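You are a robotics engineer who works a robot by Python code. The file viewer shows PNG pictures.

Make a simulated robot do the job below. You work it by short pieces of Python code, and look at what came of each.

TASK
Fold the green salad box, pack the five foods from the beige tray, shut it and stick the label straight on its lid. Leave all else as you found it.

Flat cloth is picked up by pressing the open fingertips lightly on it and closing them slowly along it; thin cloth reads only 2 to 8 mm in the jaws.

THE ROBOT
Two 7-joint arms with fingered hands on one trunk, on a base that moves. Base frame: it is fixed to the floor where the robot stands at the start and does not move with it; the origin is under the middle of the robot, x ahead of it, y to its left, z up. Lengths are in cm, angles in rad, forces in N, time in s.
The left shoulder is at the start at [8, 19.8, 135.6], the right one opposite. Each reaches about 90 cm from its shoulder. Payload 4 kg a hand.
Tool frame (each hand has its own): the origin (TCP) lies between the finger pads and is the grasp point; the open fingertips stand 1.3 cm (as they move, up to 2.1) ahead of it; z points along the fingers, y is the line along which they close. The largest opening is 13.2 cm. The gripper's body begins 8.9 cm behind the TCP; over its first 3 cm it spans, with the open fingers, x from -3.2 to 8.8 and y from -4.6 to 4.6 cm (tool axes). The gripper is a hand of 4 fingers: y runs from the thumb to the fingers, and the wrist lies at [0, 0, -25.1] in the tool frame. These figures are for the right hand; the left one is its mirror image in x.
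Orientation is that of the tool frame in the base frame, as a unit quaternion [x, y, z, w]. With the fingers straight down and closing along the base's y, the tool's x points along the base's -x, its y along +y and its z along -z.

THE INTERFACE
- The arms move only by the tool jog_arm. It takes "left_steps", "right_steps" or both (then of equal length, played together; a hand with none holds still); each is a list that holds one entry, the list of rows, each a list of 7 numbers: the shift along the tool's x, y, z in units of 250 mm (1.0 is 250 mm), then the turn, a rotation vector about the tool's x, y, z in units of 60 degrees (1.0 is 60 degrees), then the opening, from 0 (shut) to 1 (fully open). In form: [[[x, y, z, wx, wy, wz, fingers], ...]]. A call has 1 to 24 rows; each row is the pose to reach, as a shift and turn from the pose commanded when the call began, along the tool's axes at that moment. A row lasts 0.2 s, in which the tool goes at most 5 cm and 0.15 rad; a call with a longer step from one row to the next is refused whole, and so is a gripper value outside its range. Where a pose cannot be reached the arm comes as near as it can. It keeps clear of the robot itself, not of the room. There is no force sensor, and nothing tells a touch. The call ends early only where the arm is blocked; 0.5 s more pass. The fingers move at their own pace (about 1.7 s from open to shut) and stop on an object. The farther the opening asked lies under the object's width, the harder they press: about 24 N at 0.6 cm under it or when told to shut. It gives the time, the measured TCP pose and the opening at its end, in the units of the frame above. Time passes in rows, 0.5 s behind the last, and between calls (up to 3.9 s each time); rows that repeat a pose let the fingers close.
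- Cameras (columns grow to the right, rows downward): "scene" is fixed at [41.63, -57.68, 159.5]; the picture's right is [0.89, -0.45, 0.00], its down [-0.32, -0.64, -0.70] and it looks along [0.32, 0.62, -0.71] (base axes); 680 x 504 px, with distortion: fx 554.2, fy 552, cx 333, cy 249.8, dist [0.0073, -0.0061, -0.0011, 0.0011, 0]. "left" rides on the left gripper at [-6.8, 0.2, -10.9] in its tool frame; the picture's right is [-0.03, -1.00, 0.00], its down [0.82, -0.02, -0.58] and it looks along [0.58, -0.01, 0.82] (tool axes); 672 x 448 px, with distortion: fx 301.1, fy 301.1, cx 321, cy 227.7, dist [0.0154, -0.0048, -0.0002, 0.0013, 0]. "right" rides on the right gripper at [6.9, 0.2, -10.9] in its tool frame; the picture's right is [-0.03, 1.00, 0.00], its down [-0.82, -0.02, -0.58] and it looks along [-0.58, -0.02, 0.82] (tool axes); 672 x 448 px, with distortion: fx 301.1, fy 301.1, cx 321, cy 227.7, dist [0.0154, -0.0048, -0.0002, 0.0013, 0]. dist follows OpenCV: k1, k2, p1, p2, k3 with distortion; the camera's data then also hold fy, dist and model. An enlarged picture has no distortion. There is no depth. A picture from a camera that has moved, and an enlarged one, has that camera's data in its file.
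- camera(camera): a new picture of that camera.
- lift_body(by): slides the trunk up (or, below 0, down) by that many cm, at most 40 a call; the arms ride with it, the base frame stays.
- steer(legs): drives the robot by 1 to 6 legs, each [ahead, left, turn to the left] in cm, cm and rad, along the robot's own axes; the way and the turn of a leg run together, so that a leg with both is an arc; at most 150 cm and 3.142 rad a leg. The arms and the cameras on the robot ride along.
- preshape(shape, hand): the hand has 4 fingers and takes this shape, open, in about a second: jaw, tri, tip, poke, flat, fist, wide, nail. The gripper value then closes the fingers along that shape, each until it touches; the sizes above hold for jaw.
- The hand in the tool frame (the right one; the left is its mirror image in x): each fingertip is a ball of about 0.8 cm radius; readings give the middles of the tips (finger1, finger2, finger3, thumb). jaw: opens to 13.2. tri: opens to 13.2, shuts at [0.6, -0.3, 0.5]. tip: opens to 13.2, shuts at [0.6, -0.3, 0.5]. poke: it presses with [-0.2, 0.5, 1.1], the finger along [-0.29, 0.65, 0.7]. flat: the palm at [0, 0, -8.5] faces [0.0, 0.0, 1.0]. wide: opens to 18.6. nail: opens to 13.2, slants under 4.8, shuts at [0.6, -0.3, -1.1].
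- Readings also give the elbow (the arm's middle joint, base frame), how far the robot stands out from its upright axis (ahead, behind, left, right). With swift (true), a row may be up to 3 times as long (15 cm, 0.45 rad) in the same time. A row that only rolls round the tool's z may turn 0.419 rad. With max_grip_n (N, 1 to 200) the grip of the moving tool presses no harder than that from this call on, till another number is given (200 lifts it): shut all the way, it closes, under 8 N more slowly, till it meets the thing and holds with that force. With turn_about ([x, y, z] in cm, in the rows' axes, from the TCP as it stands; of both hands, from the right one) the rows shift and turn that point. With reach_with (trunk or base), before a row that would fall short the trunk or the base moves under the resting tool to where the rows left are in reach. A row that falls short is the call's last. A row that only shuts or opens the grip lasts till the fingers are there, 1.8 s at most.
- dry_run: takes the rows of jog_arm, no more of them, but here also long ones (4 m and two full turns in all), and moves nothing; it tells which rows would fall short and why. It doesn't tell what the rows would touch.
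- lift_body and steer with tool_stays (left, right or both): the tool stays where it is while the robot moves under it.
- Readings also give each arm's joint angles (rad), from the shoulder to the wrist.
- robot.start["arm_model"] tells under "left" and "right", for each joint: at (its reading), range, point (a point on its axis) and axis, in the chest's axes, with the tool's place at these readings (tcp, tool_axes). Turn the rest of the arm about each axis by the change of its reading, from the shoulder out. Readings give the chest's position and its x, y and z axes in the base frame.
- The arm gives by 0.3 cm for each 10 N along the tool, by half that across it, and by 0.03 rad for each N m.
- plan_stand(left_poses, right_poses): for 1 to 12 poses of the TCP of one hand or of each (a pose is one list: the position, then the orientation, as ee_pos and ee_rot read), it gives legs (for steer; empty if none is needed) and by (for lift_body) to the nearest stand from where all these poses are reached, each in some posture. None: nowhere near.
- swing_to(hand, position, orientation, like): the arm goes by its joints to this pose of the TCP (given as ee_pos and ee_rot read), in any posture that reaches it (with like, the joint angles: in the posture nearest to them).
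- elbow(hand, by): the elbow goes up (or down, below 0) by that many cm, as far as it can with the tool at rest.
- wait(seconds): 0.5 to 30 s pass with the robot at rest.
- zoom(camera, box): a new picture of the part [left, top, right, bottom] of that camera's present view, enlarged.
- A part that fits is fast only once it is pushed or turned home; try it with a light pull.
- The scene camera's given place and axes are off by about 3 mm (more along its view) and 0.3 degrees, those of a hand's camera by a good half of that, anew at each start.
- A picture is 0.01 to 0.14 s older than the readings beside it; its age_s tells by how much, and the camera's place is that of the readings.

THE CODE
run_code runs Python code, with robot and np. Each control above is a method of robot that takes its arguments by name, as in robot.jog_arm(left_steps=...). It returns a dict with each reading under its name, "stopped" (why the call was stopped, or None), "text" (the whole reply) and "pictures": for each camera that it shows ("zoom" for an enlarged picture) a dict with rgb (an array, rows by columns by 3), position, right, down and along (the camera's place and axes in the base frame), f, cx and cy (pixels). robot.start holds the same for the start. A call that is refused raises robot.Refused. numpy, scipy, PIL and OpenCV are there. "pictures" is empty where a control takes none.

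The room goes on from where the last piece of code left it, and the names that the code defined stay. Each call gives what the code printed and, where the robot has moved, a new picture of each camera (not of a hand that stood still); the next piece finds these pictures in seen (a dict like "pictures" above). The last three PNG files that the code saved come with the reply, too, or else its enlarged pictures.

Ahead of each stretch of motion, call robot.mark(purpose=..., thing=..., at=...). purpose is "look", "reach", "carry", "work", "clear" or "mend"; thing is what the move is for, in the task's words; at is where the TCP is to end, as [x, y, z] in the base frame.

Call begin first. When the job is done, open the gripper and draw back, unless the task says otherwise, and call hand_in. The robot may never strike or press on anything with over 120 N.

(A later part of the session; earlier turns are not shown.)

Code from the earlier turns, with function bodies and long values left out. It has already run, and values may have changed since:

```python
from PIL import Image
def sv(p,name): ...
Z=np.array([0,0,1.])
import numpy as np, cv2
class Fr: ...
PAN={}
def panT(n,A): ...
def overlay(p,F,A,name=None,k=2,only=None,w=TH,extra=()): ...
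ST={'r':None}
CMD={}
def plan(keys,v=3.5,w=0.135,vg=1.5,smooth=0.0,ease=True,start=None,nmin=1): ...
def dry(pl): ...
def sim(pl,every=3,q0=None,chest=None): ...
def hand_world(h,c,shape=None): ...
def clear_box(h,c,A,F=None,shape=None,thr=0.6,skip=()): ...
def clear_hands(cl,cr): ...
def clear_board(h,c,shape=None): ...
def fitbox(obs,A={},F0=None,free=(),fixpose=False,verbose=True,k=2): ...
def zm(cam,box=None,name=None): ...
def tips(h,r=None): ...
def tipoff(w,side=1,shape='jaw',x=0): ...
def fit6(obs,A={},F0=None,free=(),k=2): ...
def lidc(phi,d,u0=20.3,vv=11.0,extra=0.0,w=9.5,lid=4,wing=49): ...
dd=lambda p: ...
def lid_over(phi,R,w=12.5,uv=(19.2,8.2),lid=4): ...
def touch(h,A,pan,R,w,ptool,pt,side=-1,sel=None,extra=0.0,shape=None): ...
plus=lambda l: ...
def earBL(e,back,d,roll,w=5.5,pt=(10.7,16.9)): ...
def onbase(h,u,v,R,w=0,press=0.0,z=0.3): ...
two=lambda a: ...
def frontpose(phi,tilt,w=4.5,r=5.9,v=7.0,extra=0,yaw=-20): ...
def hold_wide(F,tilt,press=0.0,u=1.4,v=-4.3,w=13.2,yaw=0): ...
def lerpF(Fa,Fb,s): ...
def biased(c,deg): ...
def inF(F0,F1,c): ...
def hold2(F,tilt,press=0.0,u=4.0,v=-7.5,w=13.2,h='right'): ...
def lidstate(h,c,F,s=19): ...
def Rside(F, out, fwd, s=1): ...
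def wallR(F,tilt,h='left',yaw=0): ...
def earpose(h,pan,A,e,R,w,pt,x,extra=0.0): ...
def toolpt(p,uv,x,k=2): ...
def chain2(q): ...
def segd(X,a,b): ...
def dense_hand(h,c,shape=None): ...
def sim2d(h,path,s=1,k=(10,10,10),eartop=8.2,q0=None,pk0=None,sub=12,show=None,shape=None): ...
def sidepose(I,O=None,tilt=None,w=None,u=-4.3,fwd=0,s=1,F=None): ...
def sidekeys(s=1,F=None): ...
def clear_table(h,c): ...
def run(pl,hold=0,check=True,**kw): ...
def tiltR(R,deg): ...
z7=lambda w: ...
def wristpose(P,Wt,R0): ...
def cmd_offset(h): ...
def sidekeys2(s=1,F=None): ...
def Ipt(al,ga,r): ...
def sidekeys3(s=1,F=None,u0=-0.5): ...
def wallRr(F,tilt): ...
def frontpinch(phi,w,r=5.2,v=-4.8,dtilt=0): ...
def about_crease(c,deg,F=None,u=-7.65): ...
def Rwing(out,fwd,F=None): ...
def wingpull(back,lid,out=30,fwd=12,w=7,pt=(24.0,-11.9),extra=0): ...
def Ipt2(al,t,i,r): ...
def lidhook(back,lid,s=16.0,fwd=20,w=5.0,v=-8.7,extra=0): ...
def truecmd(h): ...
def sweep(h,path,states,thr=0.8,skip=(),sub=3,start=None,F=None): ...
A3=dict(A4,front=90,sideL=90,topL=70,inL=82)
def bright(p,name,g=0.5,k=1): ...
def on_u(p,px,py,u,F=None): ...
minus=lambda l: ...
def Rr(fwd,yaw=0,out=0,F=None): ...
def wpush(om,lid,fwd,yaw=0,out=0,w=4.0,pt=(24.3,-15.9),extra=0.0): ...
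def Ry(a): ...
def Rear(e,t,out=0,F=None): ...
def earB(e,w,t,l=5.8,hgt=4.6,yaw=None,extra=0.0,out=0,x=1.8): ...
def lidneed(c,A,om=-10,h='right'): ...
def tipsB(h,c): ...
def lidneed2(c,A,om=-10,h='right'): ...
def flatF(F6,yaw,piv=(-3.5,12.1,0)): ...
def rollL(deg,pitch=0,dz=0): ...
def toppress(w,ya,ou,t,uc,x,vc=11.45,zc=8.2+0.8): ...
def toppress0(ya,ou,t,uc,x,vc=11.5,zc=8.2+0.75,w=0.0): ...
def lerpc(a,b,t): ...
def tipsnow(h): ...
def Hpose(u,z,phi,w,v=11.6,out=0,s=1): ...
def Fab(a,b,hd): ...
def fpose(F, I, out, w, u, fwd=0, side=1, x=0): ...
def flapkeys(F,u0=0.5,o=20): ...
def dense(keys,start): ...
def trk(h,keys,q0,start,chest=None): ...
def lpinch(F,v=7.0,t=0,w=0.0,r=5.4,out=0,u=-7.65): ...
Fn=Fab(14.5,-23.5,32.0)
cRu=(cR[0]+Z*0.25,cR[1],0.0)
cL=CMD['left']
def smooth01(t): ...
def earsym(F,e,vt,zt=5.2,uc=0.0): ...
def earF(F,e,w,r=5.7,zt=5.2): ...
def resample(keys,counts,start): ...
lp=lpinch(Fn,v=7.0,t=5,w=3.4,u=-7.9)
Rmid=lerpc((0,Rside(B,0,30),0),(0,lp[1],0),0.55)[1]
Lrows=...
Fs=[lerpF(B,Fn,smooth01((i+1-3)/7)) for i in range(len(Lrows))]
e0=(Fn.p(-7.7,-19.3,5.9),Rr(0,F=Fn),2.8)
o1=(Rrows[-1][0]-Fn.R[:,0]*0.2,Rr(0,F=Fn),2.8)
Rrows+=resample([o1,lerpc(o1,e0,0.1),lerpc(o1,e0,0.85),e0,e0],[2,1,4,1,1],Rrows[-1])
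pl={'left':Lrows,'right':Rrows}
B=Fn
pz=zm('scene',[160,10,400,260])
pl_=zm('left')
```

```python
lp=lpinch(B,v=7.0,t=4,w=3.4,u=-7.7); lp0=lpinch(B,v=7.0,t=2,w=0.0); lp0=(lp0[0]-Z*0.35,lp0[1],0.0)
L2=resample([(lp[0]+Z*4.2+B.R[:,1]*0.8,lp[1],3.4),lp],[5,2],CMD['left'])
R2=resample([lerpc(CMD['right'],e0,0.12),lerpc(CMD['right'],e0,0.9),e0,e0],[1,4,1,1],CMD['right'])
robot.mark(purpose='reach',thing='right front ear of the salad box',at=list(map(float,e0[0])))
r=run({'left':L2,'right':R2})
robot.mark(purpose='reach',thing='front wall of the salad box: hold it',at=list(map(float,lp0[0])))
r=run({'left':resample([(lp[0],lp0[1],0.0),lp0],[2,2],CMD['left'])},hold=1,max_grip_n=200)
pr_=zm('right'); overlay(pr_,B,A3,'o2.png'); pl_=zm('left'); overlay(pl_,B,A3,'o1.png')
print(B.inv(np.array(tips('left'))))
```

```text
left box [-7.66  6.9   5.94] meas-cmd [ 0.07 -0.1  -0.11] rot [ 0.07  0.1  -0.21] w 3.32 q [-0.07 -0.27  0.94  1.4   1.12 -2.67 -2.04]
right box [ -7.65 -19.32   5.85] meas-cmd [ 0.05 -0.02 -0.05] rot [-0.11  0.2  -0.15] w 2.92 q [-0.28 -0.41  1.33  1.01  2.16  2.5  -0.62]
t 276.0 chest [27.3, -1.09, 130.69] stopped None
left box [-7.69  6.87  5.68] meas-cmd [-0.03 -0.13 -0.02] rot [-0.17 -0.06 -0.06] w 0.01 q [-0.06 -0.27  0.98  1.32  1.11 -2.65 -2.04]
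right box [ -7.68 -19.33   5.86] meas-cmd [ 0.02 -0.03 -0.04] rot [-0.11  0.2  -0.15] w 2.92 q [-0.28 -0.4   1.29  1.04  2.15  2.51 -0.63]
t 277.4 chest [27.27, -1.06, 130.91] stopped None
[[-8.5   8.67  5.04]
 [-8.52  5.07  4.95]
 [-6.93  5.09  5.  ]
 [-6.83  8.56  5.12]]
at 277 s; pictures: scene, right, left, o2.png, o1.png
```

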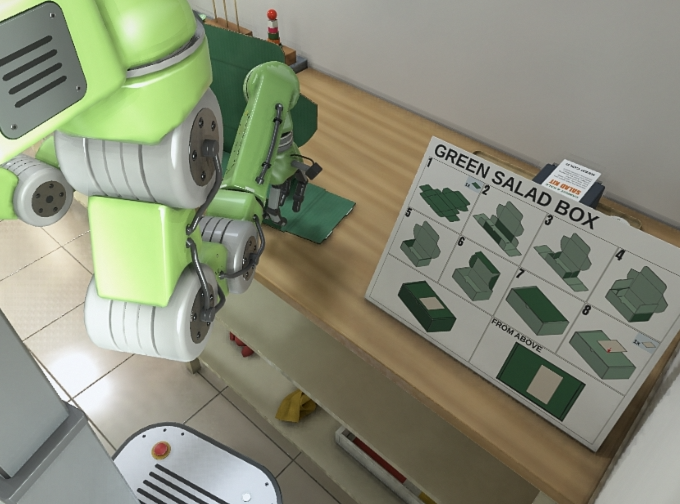

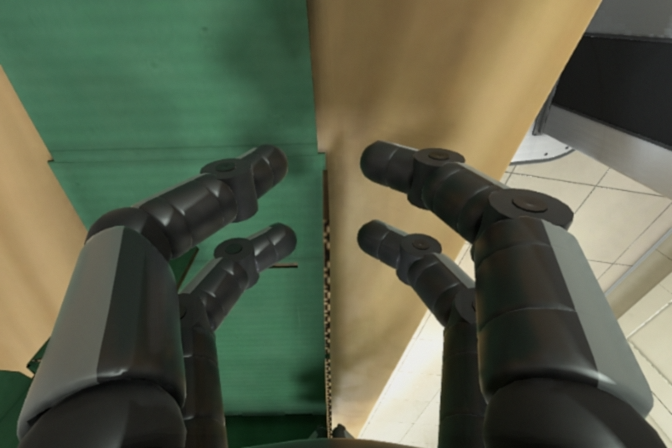

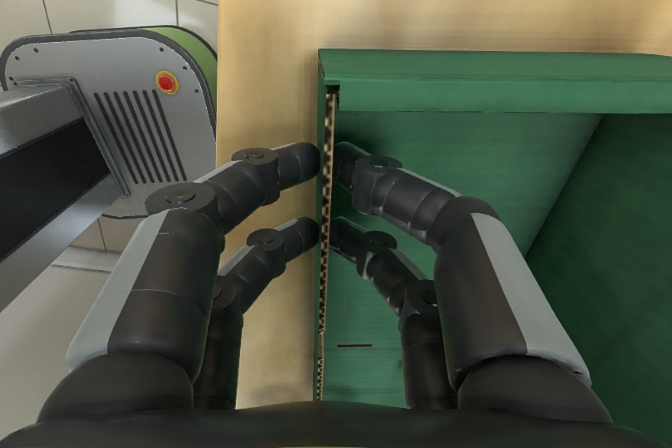

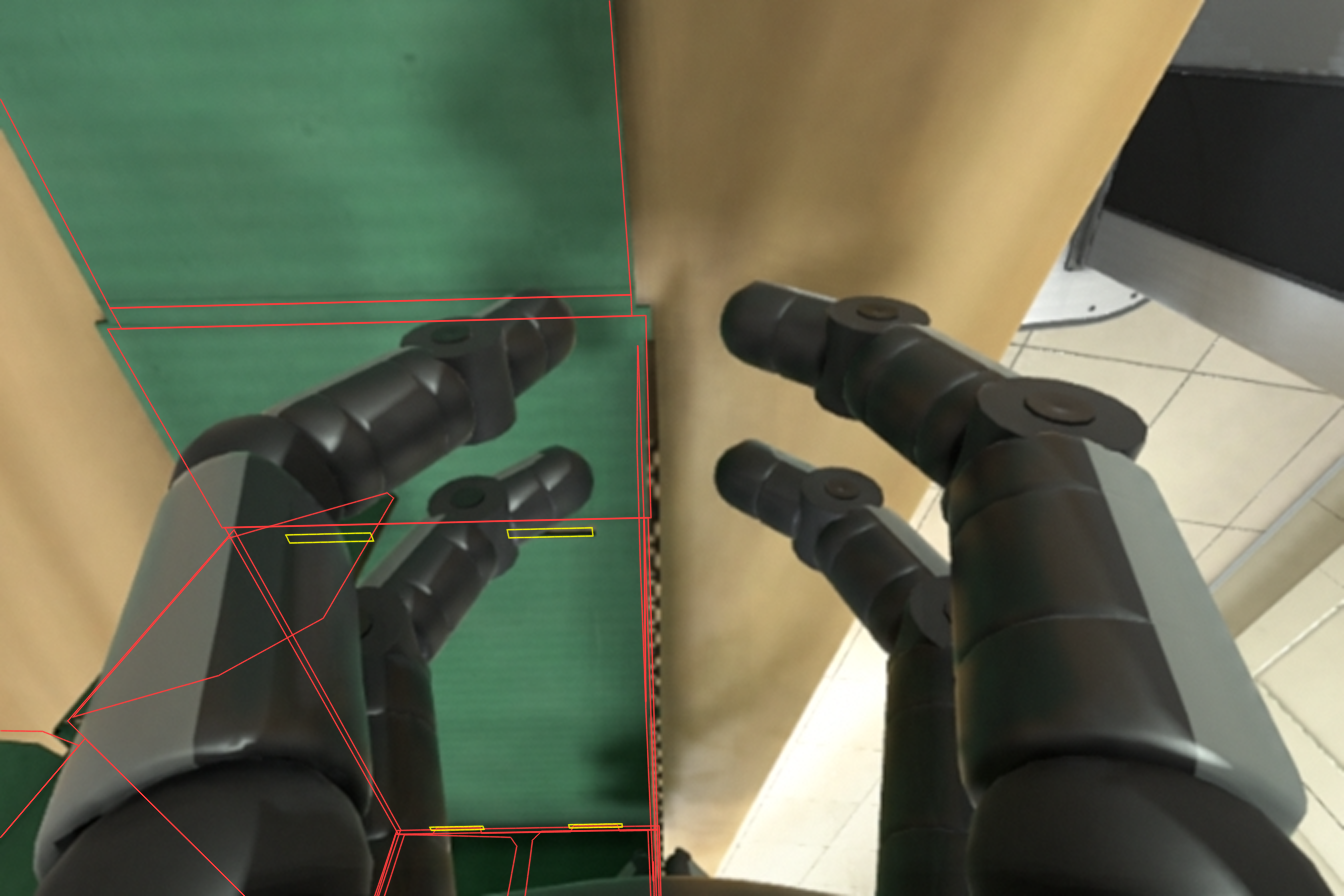

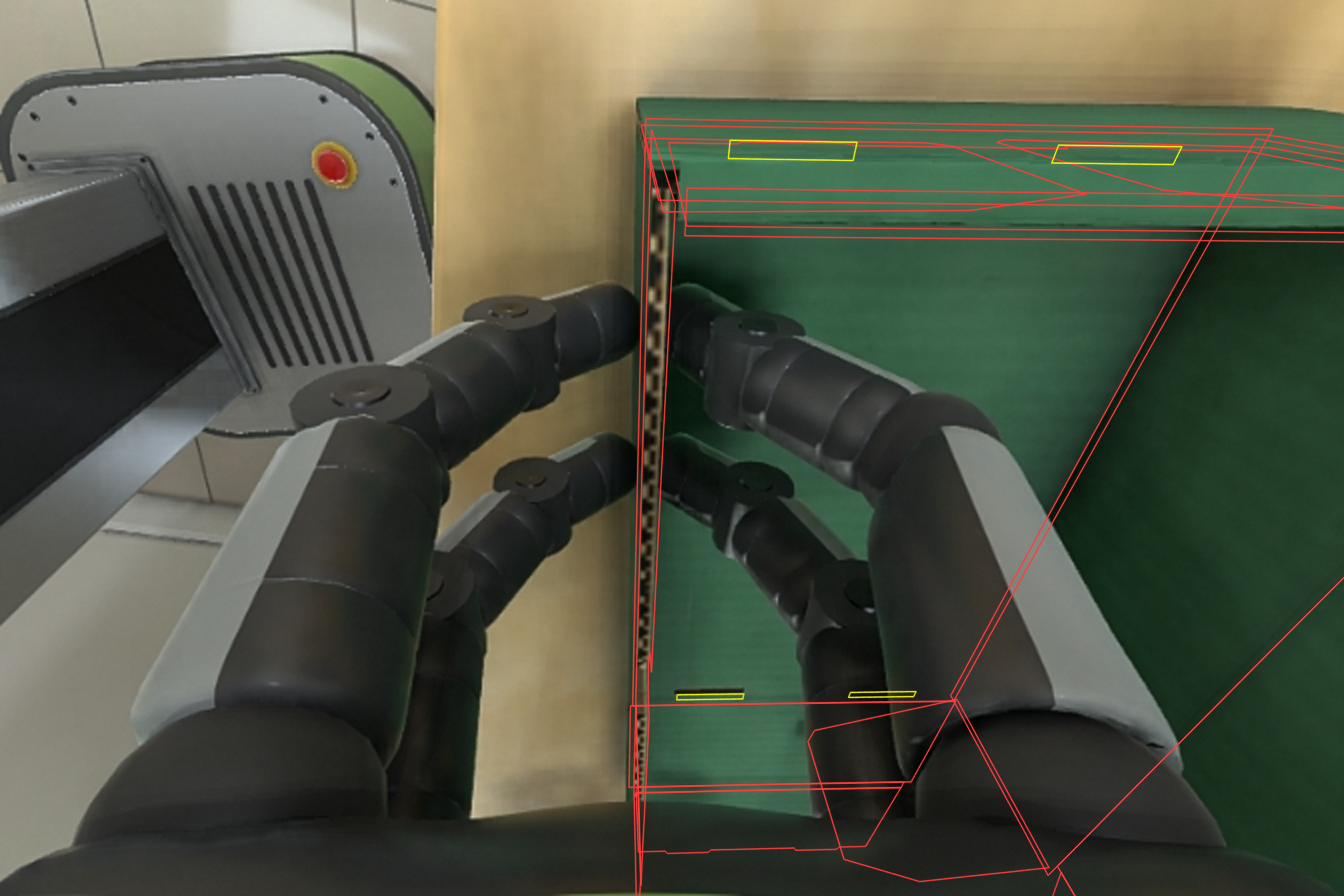

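```python
print(B.inv(tipsnow('left')), ST['r']['left_fingertips'])
p1=zm('left',[240,110,420,260]); bright(p1,'z1.png',0.7,1.2)
```

```text
[[-8.54  8.74  5.05]
 [-8.52  5.19  4.95]
 [-6.91  5.13  5.05]
 [-6.88  8.76  5.15]] [[-1.8, 0.83, 0.61], [1.8, 0.85, 0.71], [1.78, -0.74, 0.71], [-1.69, -0.84, 0.59]]
at 277 s; pictures: scene, z1.png
```

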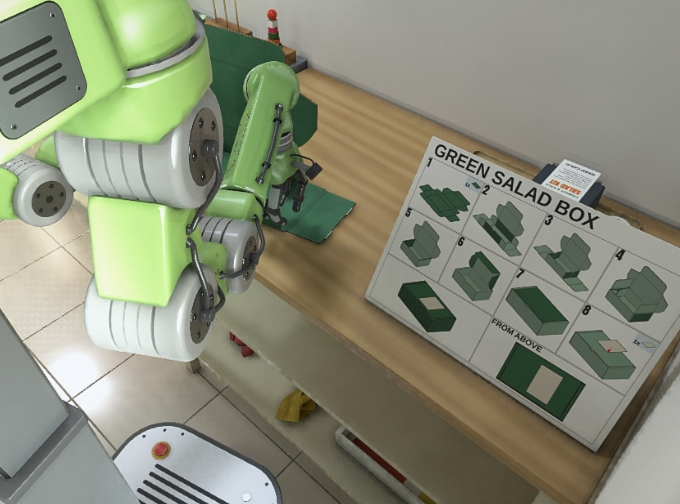

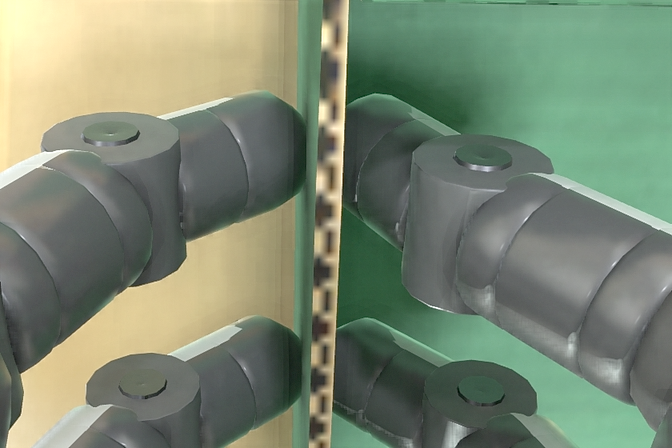

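```python
r=robot.jog_arm(left_steps=[[[0,0,0,0,0,0,0.0]]],max_grip_n=30); ST['r']=r
print(r['left_gripper_width'],r['left_fingertips'],r['stopped']); print(r['text'][-600:])
```

```text
0.01 [[-1.75, 0.62, 0.39], [1.85, 0.56, 0.49], [1.8, -0.71, 0.49], [-1.79, -0.59, 0.47]] None
_rot: [0.874, -0.486, 0.0, 0.002]
right_gripper_width: 2.92
right_shape: jaw
right_fingertips: [[1.83, 2.09, 0.49], [-1.78, 2.16, 0.47], [-1.82, -2.07, 0.56], [1.83, -2.15, 0.48]]
right_joint angles: [-0.284, -0.4, 1.29, 1.04, 2.15, 2.506, -0.627]
right_elbow: [50.78, -5.35, 107.75]
left joints allow a turn about the tool's z of: [1.047, -5.411]
trunk travel left (down, up): [-71.6, 12.4]
robot x, y, heading: [27.27, -1.24, 0.634]
stands out: [52.4, 27.5, 27.5, 28.4]
chest position: [27.27, -1.05, 130.9]
chest axes: [[0.8052, 0.5931, -0.0019], [-0.5931, 0.8052, -0.0002], [0.0014, 0.0012, 1.0]]
at 278 s; pictures: scene
```

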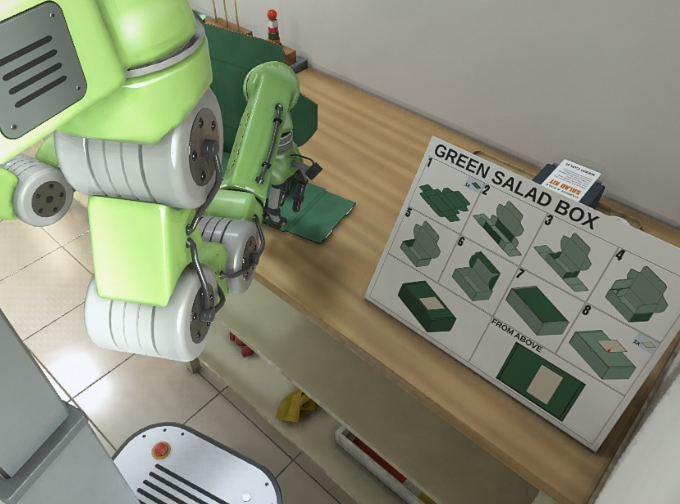

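```python
zt=5.6; R0=Rr(0)
def ksym(vt,w,uc=0.0): return (B.p(uc,vt-1.8,zt+0.5),R0,w)
def earangle(c,pan,A=None):
    A=dict(A or A3,front=90,back=90)
    for e in np.arange(179,-1,-1.0):
        if clear_box('right',c,dict(A,**{pan:e}),thr=0.0).get(pan) is not None: return e+1
    return None
ks=[earF(B,8,2.6,5.7,zt),earF(B,30,2.2,5.7,zt),earF(B,58,2.0,5.7,zt),ksym(-13.4,2.0),ksym(-10.5,2.0),ksym(-8.5,3.0),ksym(-7.2,5.8),ksym(-6.5,9.0),ksym(-6.4,10.0)]
for c in ks: print(B.inv(c[0]),c[2],earangle(c,'earFR'),earangle(c,'earBR'))
```

```text
[ -5.72 -19.41   6.1 ] 2.6 46.0 None
[ -3.74 -19.05   6.1 ] 2.2 52.0 None
[ -1.53 -17.47   6.1 ] 2.0 58.0 66.0
[ -0.  -15.2   6.1] 2.0 85.0 85.0
[  0.  -12.3   6.1] 2.0 120.0 120.0
[ -0.  -10.3   6.1] 3.0 139.0 139.0
[-0.  -9.   6.1] 5.8 153.0 153.0
[-0.  -8.3  6.1] 9.0 168.0 168.0
[-0.  -8.2  6.1] 10.0 173.0 173.0
at 278 s; pictures: none, as the robot has not moved
```

```python
ks=[earF(B,8,2.6,5.7,zt),earF(B,30,2.2,5.7,zt),earF(B,58,2.0,5.7,zt),ksym(-13.4,2.0,-0.1),ksym(-10.5,2.0,-0.1),ksym(-8.5,3.0,-0.1),ksym(-7.2,5.8,-0.1),ksym(-6.5,9.0,-0.1),ksym(-6.4,9.6,-0.1)]
Rf_=resample(ks,[1,1,2,2,2,1,2,3,1],CMD['right'])
cL=CMD['left']; kL=(cL[0]-Z*0.45,cL[1],0.0)
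Lf=resample([kL,kL],[2,len(Rf_)-2],cL)
robot.mark(purpose='work',thing='right ears of the salad box: fold them in',at=list(map(float,ks[-1][0])))
r=run({'right':Rf_,'left':Lf})
pA=zm('right'); pB=zm('left')
back_=resample([ksym(-7.2,5.8,-0.1),ksym(-8.5,3.0,-0.1),ksym(-10.5,2.0,-0.1),ksym(-13.0,2.0,-0.1),ksym(-15.0,2.0,-0.1)],[3,2,2,4,3],CMD['right'])
r=run({'right':back_})
overlay(pA,B,dict(A3,earFR=171,earBR=171),'o3.png')
A3.update(earFR=90,earBR=90)
pr_=zm('right'); overlay(pr_,B,A3,'o2.png'); pl_=zm('left'); overlay(pl_,B,A3,'o1.png')
```

```text
left box [-7.7   6.95  5.44] meas-cmd [-0.04 -0.05  0.19] rot [-0.17 -0.06 -0.16] w 0.01 q [-0.06 -0.27  0.97  1.33  1.1  -2.64 -2.06]
right box [-0.05 -8.14  6.15] meas-cmd [0.05 0.06 0.05] rot [ 0.04  0.16 -0.05] w 9.05 q [-0.44  0.2   0.9   0.76  2.26  2.36 -0.36]
t 281.4 chest [27.22, -1.15, 130.9] stopped None
left box [-7.65  6.94  5.44] meas-cmd [ 0.02 -0.06  0.19] rot [-0.11 -0.16 -0.16] w 0.01 q [-0.06 -0.26  0.97  1.32  1.1  -2.64 -2.06]
right box [  0.02 -16.91   6.05] meas-cmd [ 0.12 -0.11 -0.05] rot [0.1  0.06 0.1 ] w 1.92 q [-0.27  0.    1.05  0.83  2.22  2.42 -0.57]
t 284.8 chest [27.24, -1.19, 130.91] stopped None
at 285 s; pictures: scene, right, o3.png, o2.png, o1.png
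```

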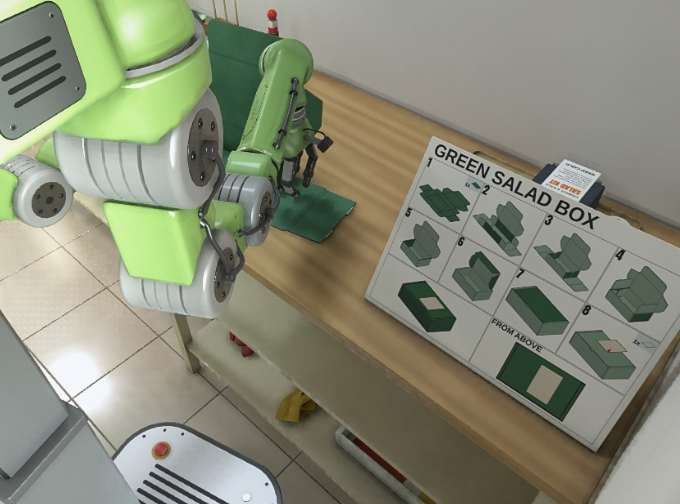

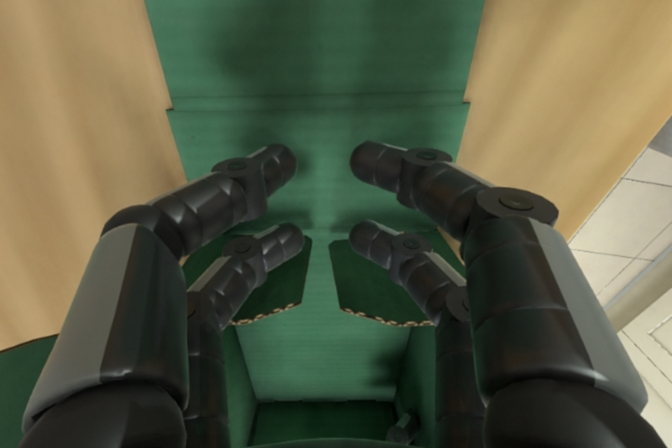

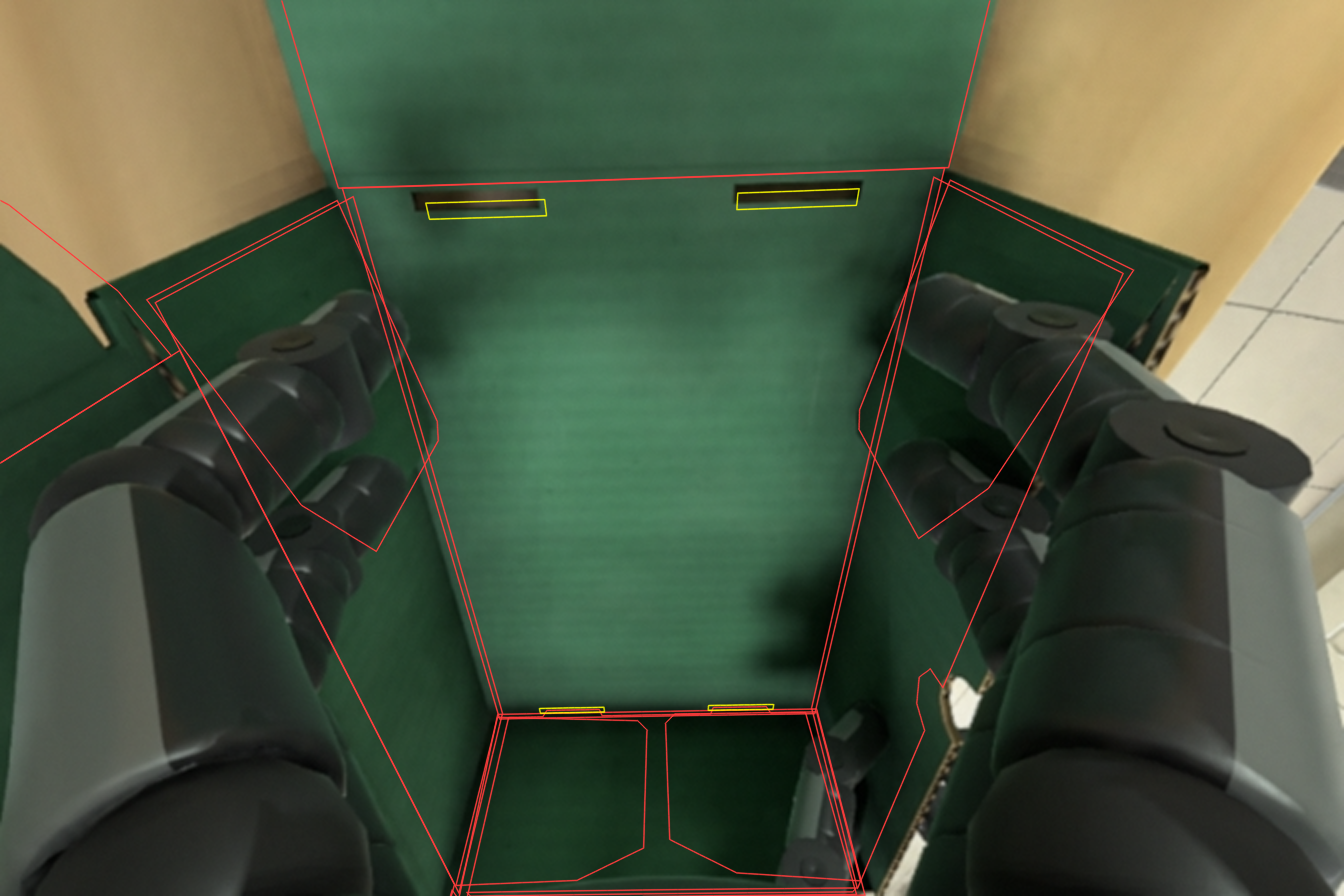

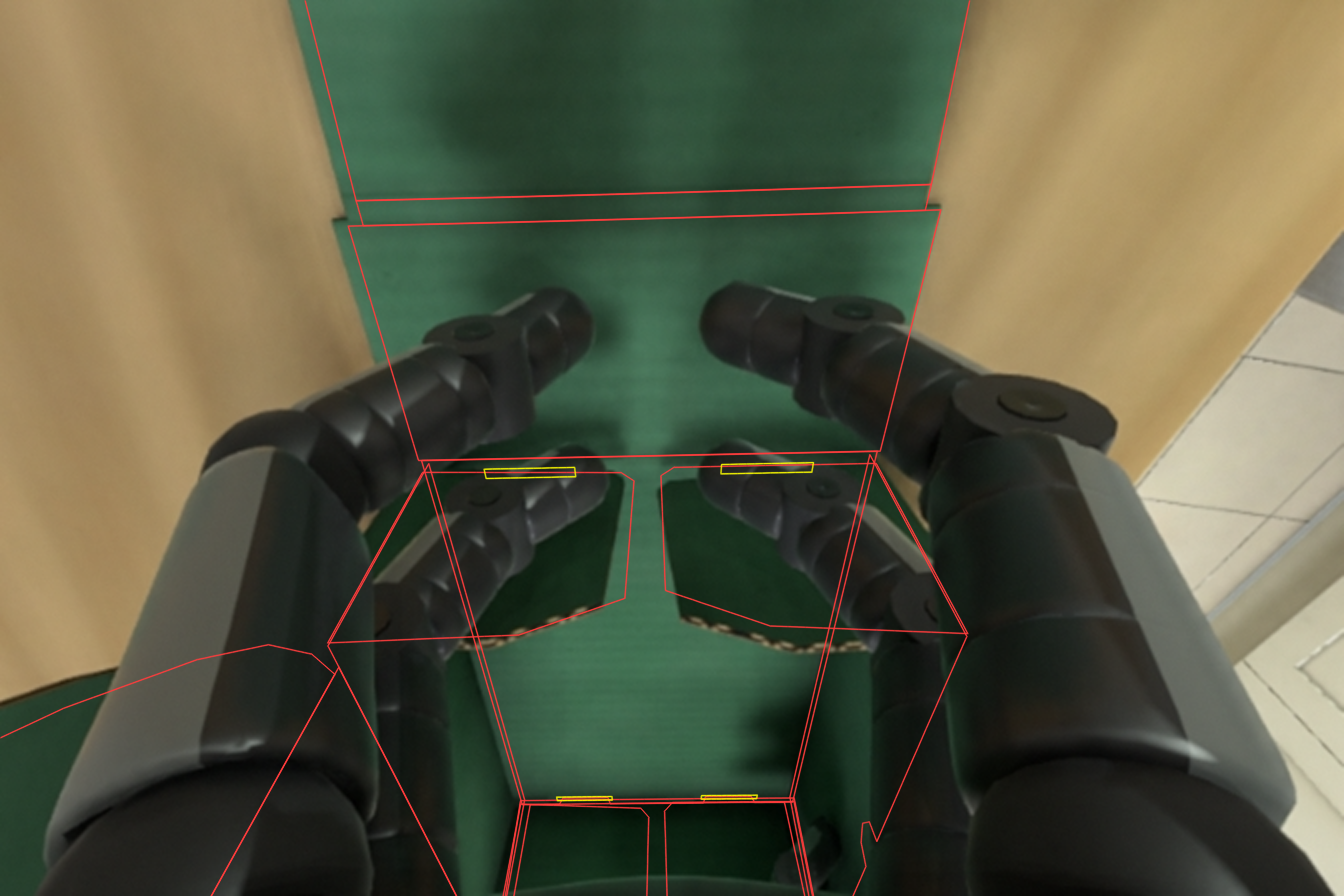

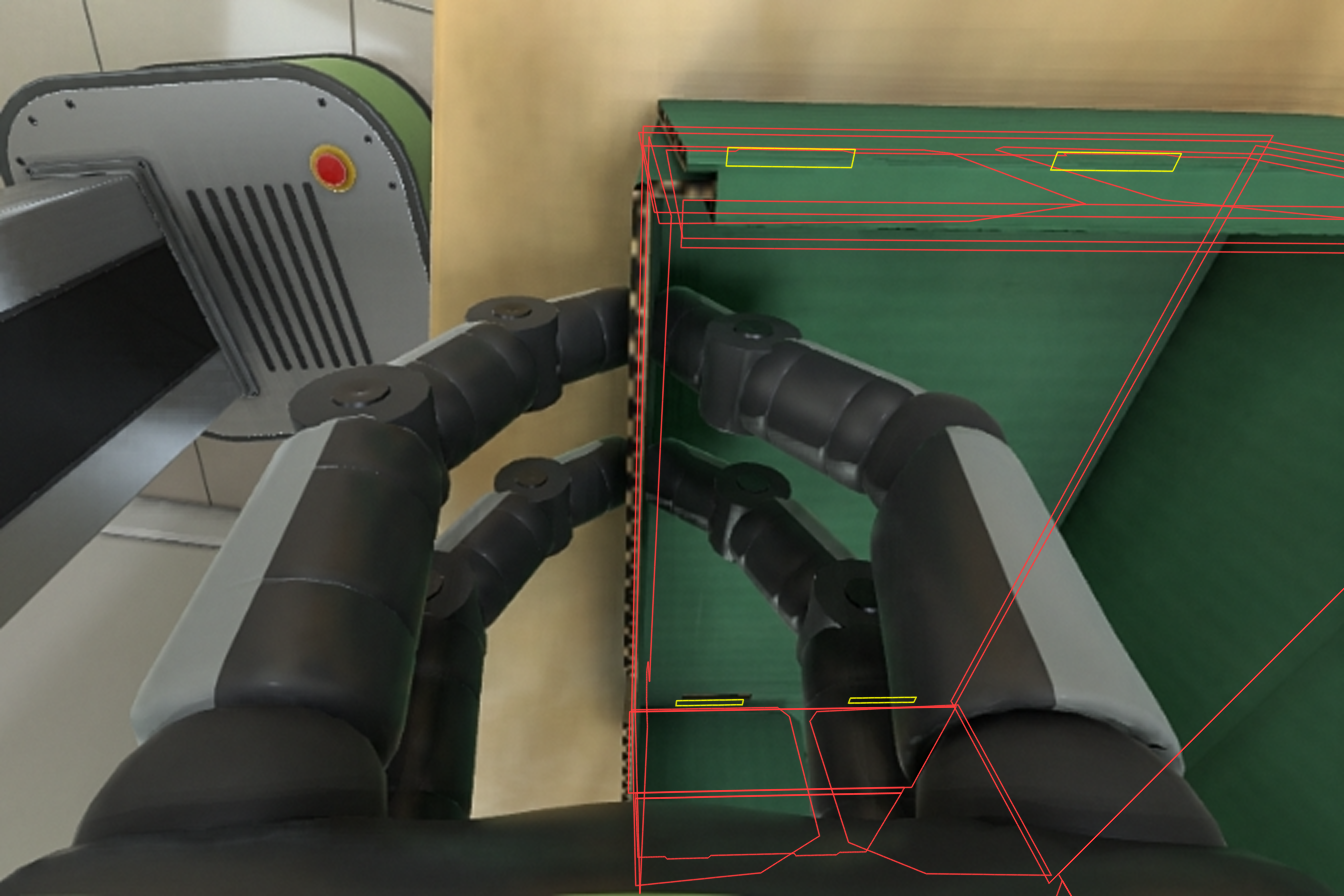

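```python
p1=zm('right',[200,200,460,350]); a=np.asarray(p1['rgb']).astype(float)/255; Image.fromarray((np.clip(a*1.6,0,1)**0.65*255).astype('uint8')).resize((1344,896),Image.LANCZOS).save('z1.png')
pz=zm('scene',[160,10,400,260]); overlay(pz,B,A3,'o2.png')
```

```text
at 285 s; pictures: z1.png, o2.png
```

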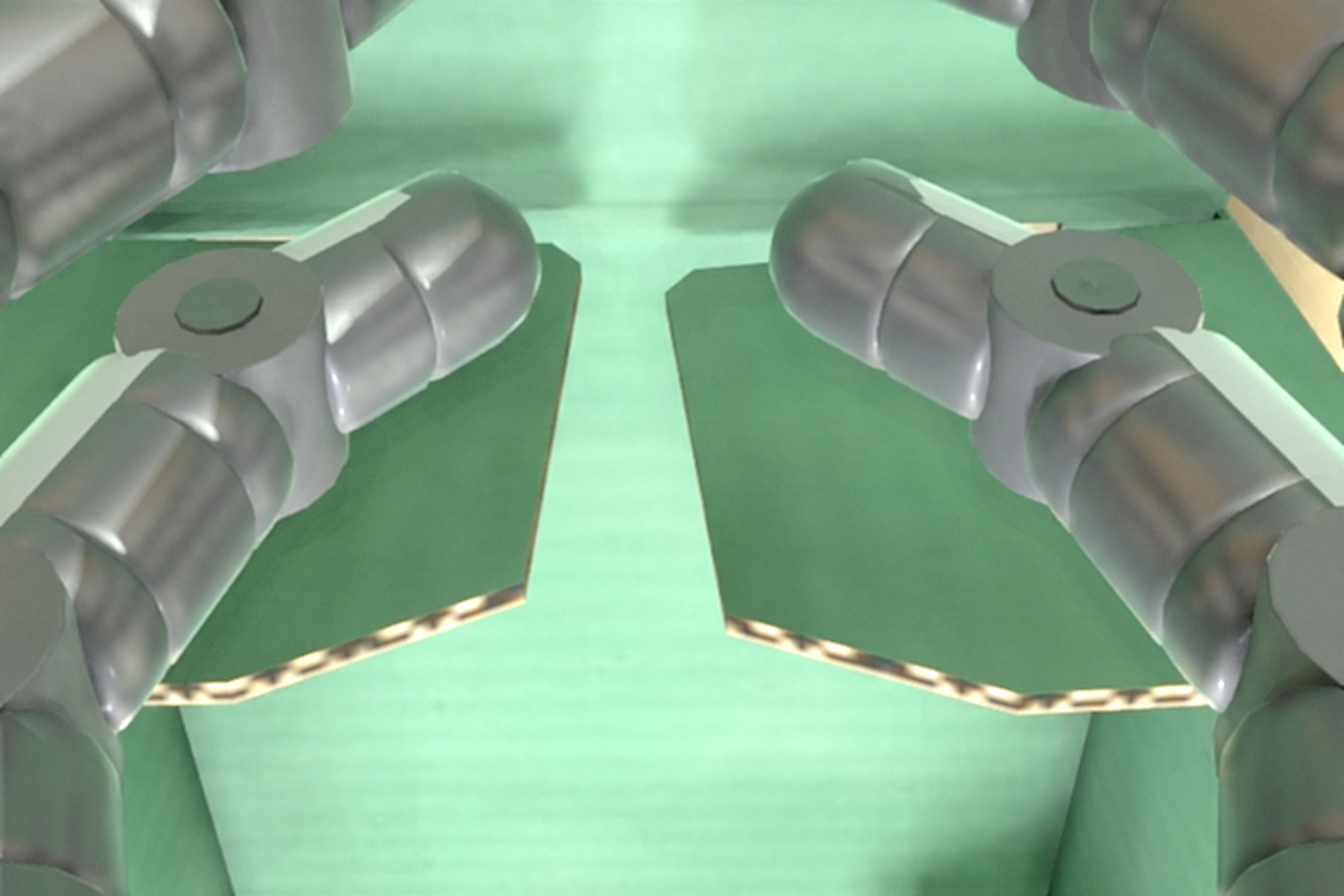

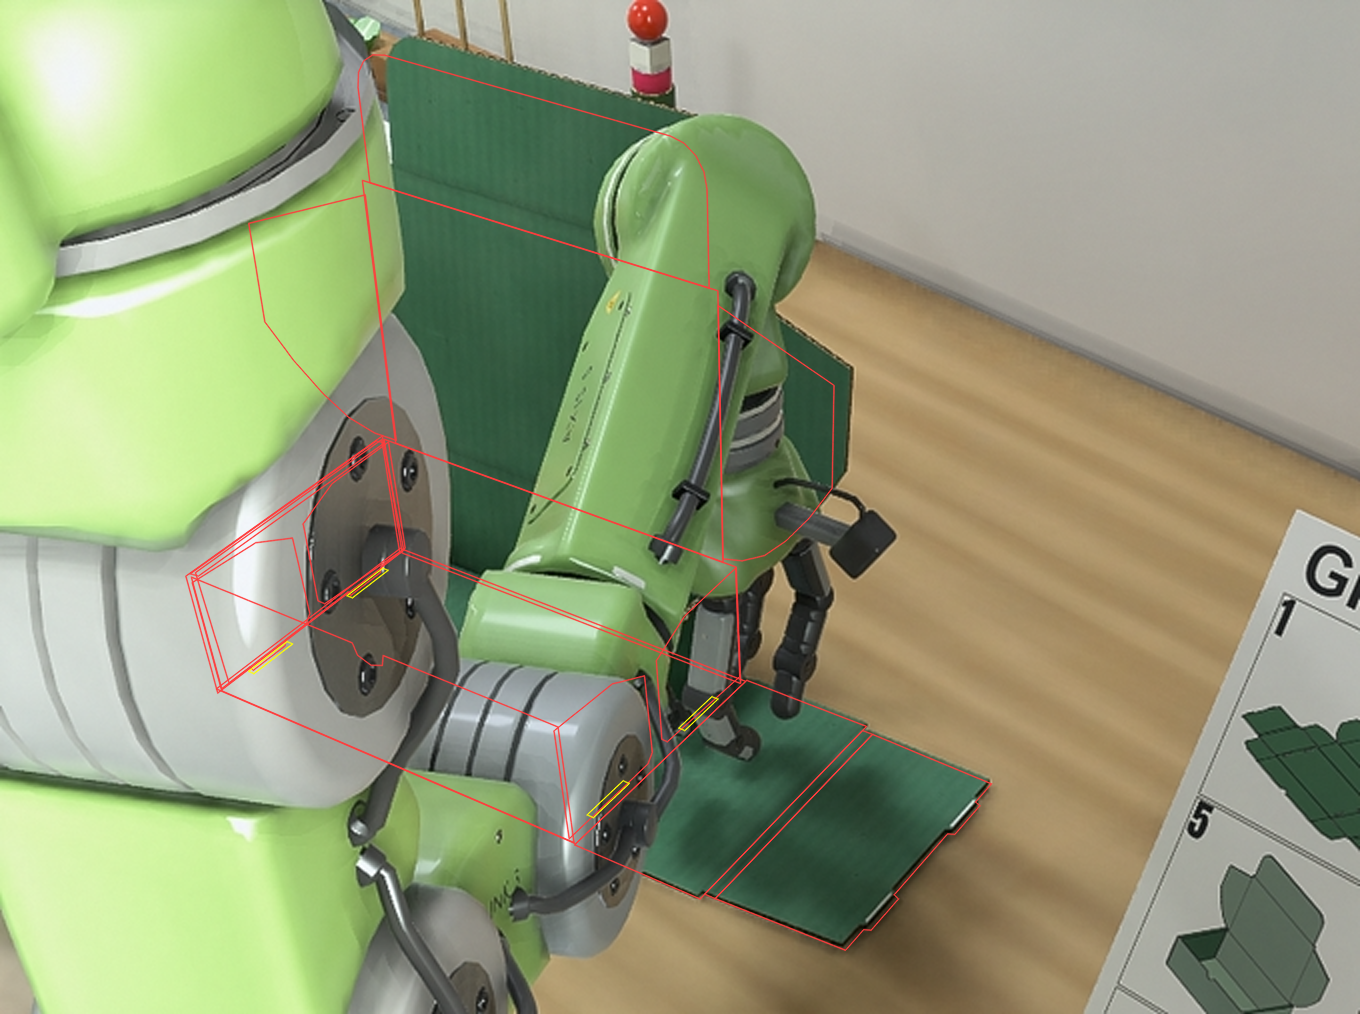

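```python
obsR=[(p1,'earBR',(13.4,-19.05,0.02),(524,585)),(p1,'earBR',(8.4,-19.05,0.02),(580,265)),(p1,'earBR',(14.6,-16.5,0.02),(236,680)),
      (p1,'earFR',(-13.4,-19.05,0.02),(727,616)),(p1,'earFR',(-8.4,-19.05,0.02),(667,294)),(p1,'earFR',(-14.6,-16.5,0.02),(1018,692)),
      (pr_,'sideR',(7.75,-19.7),(333,218)),(pr_,'sideR',(-7.75,-19.7),(941,205)),(pr_,'base',(7.5,11.3),(514,800)),(pr_,'base',(-7.5,11.3),(790,797))]
obsS=[(pz,'inR',(7.1,-27.67),(990,779)),(pz,'inR',(-7.1,-27.67),(843,944)),(pz,'sideR',(7.75,-19.7),(866,722)),(pz,'wingR',(27.1,-17.6),(852,368)),(pz,'wingR',(21.6,-17.6),(848,470))]
obsL=[(pl_,'sideL',(-7.75,12.07,0.0),(660,102)),(pl_,'front',(-15.1,11.83,0.0),(632,190)),(pl_,'base',(-5.55,-11.25),(682,696)),(pl_,'base',(-2.45,-11.25),(750,695))]
F6,A6=fit6(obsR+obsS+obsL,dict(A3,back=85,front=85),B,free=('back','front','earBR','earFR','lid'))
F,AA=fitbox(obsR+obsS+obsL,dict(A3,back=85,front=85),Fr([B.o[0],B.o[1],84.15],B.th),free=('back','front','earBR','earFR','lid'))
```

```text
pose [65.28 39.02 84.03] yaw,pitch,roll [31.51  0.58 -0.16] in old frame [0.29 0.07 0.08] {'back': 84.4, 'front': 85.3, 'earBR': 88.0, 'earFR': 92.8, 'lid': -5.6} res [0.01 0.03 0.06 0.02 0.05 0.08 0.39 0.37 0.09 0.42 0.07 0.14 0.06 0.13 0.23 0.28 0.18 0.18 0.24]
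pose [65.27 39.03 84.15] 31.52 deg in old frame [0.28 0.08 0.  ] {'back': np.float64(85.0), 'front': np.float64(84.8), 'earBR': np.float64(88.0), 'earFR': np.float64(91.5), 'lid': np.float64(-5.4)} res [0.01 0.03 0.07 0.03 0.02 0.02 0.39 0.4  0.12 0.41 0.08 0.05 0.05 0.13 0.24 0.29 0.25 0.32 0.34]
at 285 s; pictures: none, as the robot has not moved
```

```python
import inspect
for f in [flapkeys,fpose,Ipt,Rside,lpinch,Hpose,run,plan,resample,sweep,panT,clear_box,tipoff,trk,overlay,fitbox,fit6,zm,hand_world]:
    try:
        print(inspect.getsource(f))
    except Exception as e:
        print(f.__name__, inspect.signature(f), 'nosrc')
print(A3); print(AA); print(PAN)
ps=robot.camera(camera='scene')['pictures']['scene']
sv(ps,'s.png') if False else None
from PIL import Image
Image.fromarray(ps['rgb']).resize((1360,1008)).save('s.png')
pr=robot.camera(camera='right')['pictures']['right']; Image.fromarray(pr['rgb']).resize((1344,896)).save('r.png')
pl=robot.camera(camera='left')['pictures']['left']; Image.fromarray(pl['rgb']).resize((1344,896)).save('l.png')
```

```text
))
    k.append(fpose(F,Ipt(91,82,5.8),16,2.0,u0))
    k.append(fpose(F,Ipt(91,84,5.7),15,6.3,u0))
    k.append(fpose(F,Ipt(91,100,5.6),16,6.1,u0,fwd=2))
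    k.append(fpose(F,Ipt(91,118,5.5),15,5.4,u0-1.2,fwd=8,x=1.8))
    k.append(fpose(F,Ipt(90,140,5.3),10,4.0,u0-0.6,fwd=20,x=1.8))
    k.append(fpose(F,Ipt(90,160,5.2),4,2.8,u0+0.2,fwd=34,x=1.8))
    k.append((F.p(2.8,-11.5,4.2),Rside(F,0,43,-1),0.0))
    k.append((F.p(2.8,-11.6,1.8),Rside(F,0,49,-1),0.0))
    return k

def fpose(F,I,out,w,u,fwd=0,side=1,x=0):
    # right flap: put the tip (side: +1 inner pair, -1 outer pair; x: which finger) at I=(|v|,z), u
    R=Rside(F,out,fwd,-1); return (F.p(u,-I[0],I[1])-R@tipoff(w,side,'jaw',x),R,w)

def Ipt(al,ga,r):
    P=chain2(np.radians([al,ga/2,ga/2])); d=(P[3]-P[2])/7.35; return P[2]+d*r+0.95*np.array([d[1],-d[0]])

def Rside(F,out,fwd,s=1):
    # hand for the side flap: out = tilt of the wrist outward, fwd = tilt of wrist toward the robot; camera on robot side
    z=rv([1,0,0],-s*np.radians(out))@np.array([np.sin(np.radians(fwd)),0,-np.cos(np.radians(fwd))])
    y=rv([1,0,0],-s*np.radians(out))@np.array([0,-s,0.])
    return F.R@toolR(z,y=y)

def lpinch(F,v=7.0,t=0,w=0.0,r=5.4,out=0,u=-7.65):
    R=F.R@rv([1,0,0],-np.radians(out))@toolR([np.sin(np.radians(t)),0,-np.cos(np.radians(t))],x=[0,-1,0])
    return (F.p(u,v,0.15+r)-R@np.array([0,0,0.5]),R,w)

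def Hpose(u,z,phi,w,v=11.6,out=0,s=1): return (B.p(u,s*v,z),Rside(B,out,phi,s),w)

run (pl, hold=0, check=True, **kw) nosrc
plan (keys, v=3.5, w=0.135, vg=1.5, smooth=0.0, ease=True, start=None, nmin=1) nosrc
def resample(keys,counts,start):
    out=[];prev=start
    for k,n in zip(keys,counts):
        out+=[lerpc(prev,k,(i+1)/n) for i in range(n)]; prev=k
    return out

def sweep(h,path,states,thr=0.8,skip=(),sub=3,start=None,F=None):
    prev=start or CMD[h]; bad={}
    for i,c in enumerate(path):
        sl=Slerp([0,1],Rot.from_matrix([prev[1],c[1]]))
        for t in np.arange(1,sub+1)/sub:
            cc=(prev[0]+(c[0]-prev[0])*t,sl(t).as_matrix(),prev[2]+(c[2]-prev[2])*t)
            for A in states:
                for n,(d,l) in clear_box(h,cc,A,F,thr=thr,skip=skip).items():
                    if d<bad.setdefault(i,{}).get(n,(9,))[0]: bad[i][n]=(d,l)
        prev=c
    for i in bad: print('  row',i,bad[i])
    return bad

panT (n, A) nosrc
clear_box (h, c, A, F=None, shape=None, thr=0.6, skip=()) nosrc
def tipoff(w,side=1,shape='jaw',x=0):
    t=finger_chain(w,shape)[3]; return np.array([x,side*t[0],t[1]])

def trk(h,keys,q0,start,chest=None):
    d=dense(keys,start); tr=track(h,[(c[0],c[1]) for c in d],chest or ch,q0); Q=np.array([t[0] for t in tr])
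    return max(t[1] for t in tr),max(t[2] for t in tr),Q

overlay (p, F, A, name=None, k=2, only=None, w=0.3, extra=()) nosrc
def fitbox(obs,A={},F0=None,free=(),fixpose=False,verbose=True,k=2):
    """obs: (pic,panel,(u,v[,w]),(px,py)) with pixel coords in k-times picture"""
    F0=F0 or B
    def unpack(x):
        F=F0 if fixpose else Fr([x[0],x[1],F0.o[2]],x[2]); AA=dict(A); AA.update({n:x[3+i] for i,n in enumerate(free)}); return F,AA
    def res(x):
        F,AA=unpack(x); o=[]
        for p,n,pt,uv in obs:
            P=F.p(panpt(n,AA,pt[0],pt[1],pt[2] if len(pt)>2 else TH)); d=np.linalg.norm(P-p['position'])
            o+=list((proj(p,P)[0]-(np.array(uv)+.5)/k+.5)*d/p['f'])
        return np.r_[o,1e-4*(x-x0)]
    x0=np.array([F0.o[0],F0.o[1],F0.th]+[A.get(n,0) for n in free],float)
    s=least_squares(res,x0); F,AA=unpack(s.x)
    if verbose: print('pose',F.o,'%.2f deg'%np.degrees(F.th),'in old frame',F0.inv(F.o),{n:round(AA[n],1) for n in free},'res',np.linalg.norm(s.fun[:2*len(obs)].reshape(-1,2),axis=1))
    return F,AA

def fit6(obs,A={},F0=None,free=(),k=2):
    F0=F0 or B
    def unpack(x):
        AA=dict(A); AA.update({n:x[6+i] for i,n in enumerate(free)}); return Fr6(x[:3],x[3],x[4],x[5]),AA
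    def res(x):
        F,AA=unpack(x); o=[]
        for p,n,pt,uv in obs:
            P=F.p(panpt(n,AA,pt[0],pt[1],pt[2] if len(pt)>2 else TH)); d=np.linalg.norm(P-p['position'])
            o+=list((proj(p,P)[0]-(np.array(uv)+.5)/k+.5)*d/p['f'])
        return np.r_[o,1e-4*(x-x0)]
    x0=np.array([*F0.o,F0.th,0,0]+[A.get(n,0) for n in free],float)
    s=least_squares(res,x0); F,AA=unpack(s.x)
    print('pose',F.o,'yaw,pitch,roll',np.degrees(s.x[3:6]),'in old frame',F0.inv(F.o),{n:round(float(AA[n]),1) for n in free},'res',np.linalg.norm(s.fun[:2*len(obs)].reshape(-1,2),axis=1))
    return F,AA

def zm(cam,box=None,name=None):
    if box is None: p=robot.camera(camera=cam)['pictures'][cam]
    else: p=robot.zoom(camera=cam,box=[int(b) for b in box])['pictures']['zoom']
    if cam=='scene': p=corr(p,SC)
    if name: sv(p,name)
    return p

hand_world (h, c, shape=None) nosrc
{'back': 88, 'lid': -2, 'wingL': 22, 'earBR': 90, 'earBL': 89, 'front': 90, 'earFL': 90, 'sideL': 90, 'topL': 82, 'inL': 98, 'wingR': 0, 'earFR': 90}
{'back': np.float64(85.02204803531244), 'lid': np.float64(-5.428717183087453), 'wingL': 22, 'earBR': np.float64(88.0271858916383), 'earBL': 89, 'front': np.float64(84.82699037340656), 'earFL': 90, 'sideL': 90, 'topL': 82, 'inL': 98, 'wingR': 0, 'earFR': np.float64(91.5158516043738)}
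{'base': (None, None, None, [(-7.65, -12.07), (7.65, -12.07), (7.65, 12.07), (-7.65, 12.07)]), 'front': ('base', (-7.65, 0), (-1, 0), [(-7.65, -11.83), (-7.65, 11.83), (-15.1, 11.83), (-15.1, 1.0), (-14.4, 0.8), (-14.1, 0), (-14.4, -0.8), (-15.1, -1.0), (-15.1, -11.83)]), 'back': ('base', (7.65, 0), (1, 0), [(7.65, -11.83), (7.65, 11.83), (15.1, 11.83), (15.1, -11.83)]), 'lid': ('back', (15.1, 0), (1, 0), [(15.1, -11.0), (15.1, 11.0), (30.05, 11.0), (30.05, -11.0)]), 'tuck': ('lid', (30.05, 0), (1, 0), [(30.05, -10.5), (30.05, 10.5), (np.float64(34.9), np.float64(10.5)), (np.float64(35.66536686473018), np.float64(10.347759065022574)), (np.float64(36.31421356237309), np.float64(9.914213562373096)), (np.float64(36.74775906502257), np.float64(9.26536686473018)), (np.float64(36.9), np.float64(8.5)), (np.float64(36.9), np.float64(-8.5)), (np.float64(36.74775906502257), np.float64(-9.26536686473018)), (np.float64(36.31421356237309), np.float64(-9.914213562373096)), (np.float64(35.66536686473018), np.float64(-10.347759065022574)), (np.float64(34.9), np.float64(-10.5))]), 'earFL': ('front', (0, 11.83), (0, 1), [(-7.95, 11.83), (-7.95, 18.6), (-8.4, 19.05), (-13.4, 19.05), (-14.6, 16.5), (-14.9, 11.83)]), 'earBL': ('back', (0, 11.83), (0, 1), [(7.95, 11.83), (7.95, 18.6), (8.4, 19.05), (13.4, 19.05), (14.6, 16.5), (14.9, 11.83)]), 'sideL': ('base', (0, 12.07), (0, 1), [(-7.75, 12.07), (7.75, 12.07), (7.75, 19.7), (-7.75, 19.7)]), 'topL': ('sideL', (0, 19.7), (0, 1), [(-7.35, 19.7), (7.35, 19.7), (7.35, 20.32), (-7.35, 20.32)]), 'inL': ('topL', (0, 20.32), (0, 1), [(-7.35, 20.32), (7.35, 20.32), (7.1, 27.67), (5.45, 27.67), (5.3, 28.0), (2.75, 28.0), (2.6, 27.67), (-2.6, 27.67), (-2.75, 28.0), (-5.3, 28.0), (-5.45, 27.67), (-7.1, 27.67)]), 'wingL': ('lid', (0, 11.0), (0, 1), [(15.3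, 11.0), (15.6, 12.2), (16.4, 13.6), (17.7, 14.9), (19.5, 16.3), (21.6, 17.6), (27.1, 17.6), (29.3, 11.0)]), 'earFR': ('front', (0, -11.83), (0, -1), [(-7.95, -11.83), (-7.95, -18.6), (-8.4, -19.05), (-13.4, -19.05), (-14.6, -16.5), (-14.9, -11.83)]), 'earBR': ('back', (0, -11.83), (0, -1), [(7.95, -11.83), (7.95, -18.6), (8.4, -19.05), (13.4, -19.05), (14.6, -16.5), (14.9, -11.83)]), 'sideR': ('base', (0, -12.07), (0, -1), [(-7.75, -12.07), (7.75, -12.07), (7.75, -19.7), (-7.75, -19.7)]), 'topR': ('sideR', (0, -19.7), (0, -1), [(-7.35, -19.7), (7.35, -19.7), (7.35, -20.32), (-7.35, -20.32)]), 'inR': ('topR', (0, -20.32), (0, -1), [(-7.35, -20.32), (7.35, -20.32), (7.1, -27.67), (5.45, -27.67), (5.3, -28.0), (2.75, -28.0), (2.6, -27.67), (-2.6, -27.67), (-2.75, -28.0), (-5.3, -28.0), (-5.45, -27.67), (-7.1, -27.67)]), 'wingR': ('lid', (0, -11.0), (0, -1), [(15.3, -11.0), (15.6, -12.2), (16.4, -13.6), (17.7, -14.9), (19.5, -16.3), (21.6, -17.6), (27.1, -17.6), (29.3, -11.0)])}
at 285 s; pictures: s.png, r.png, l.png
```

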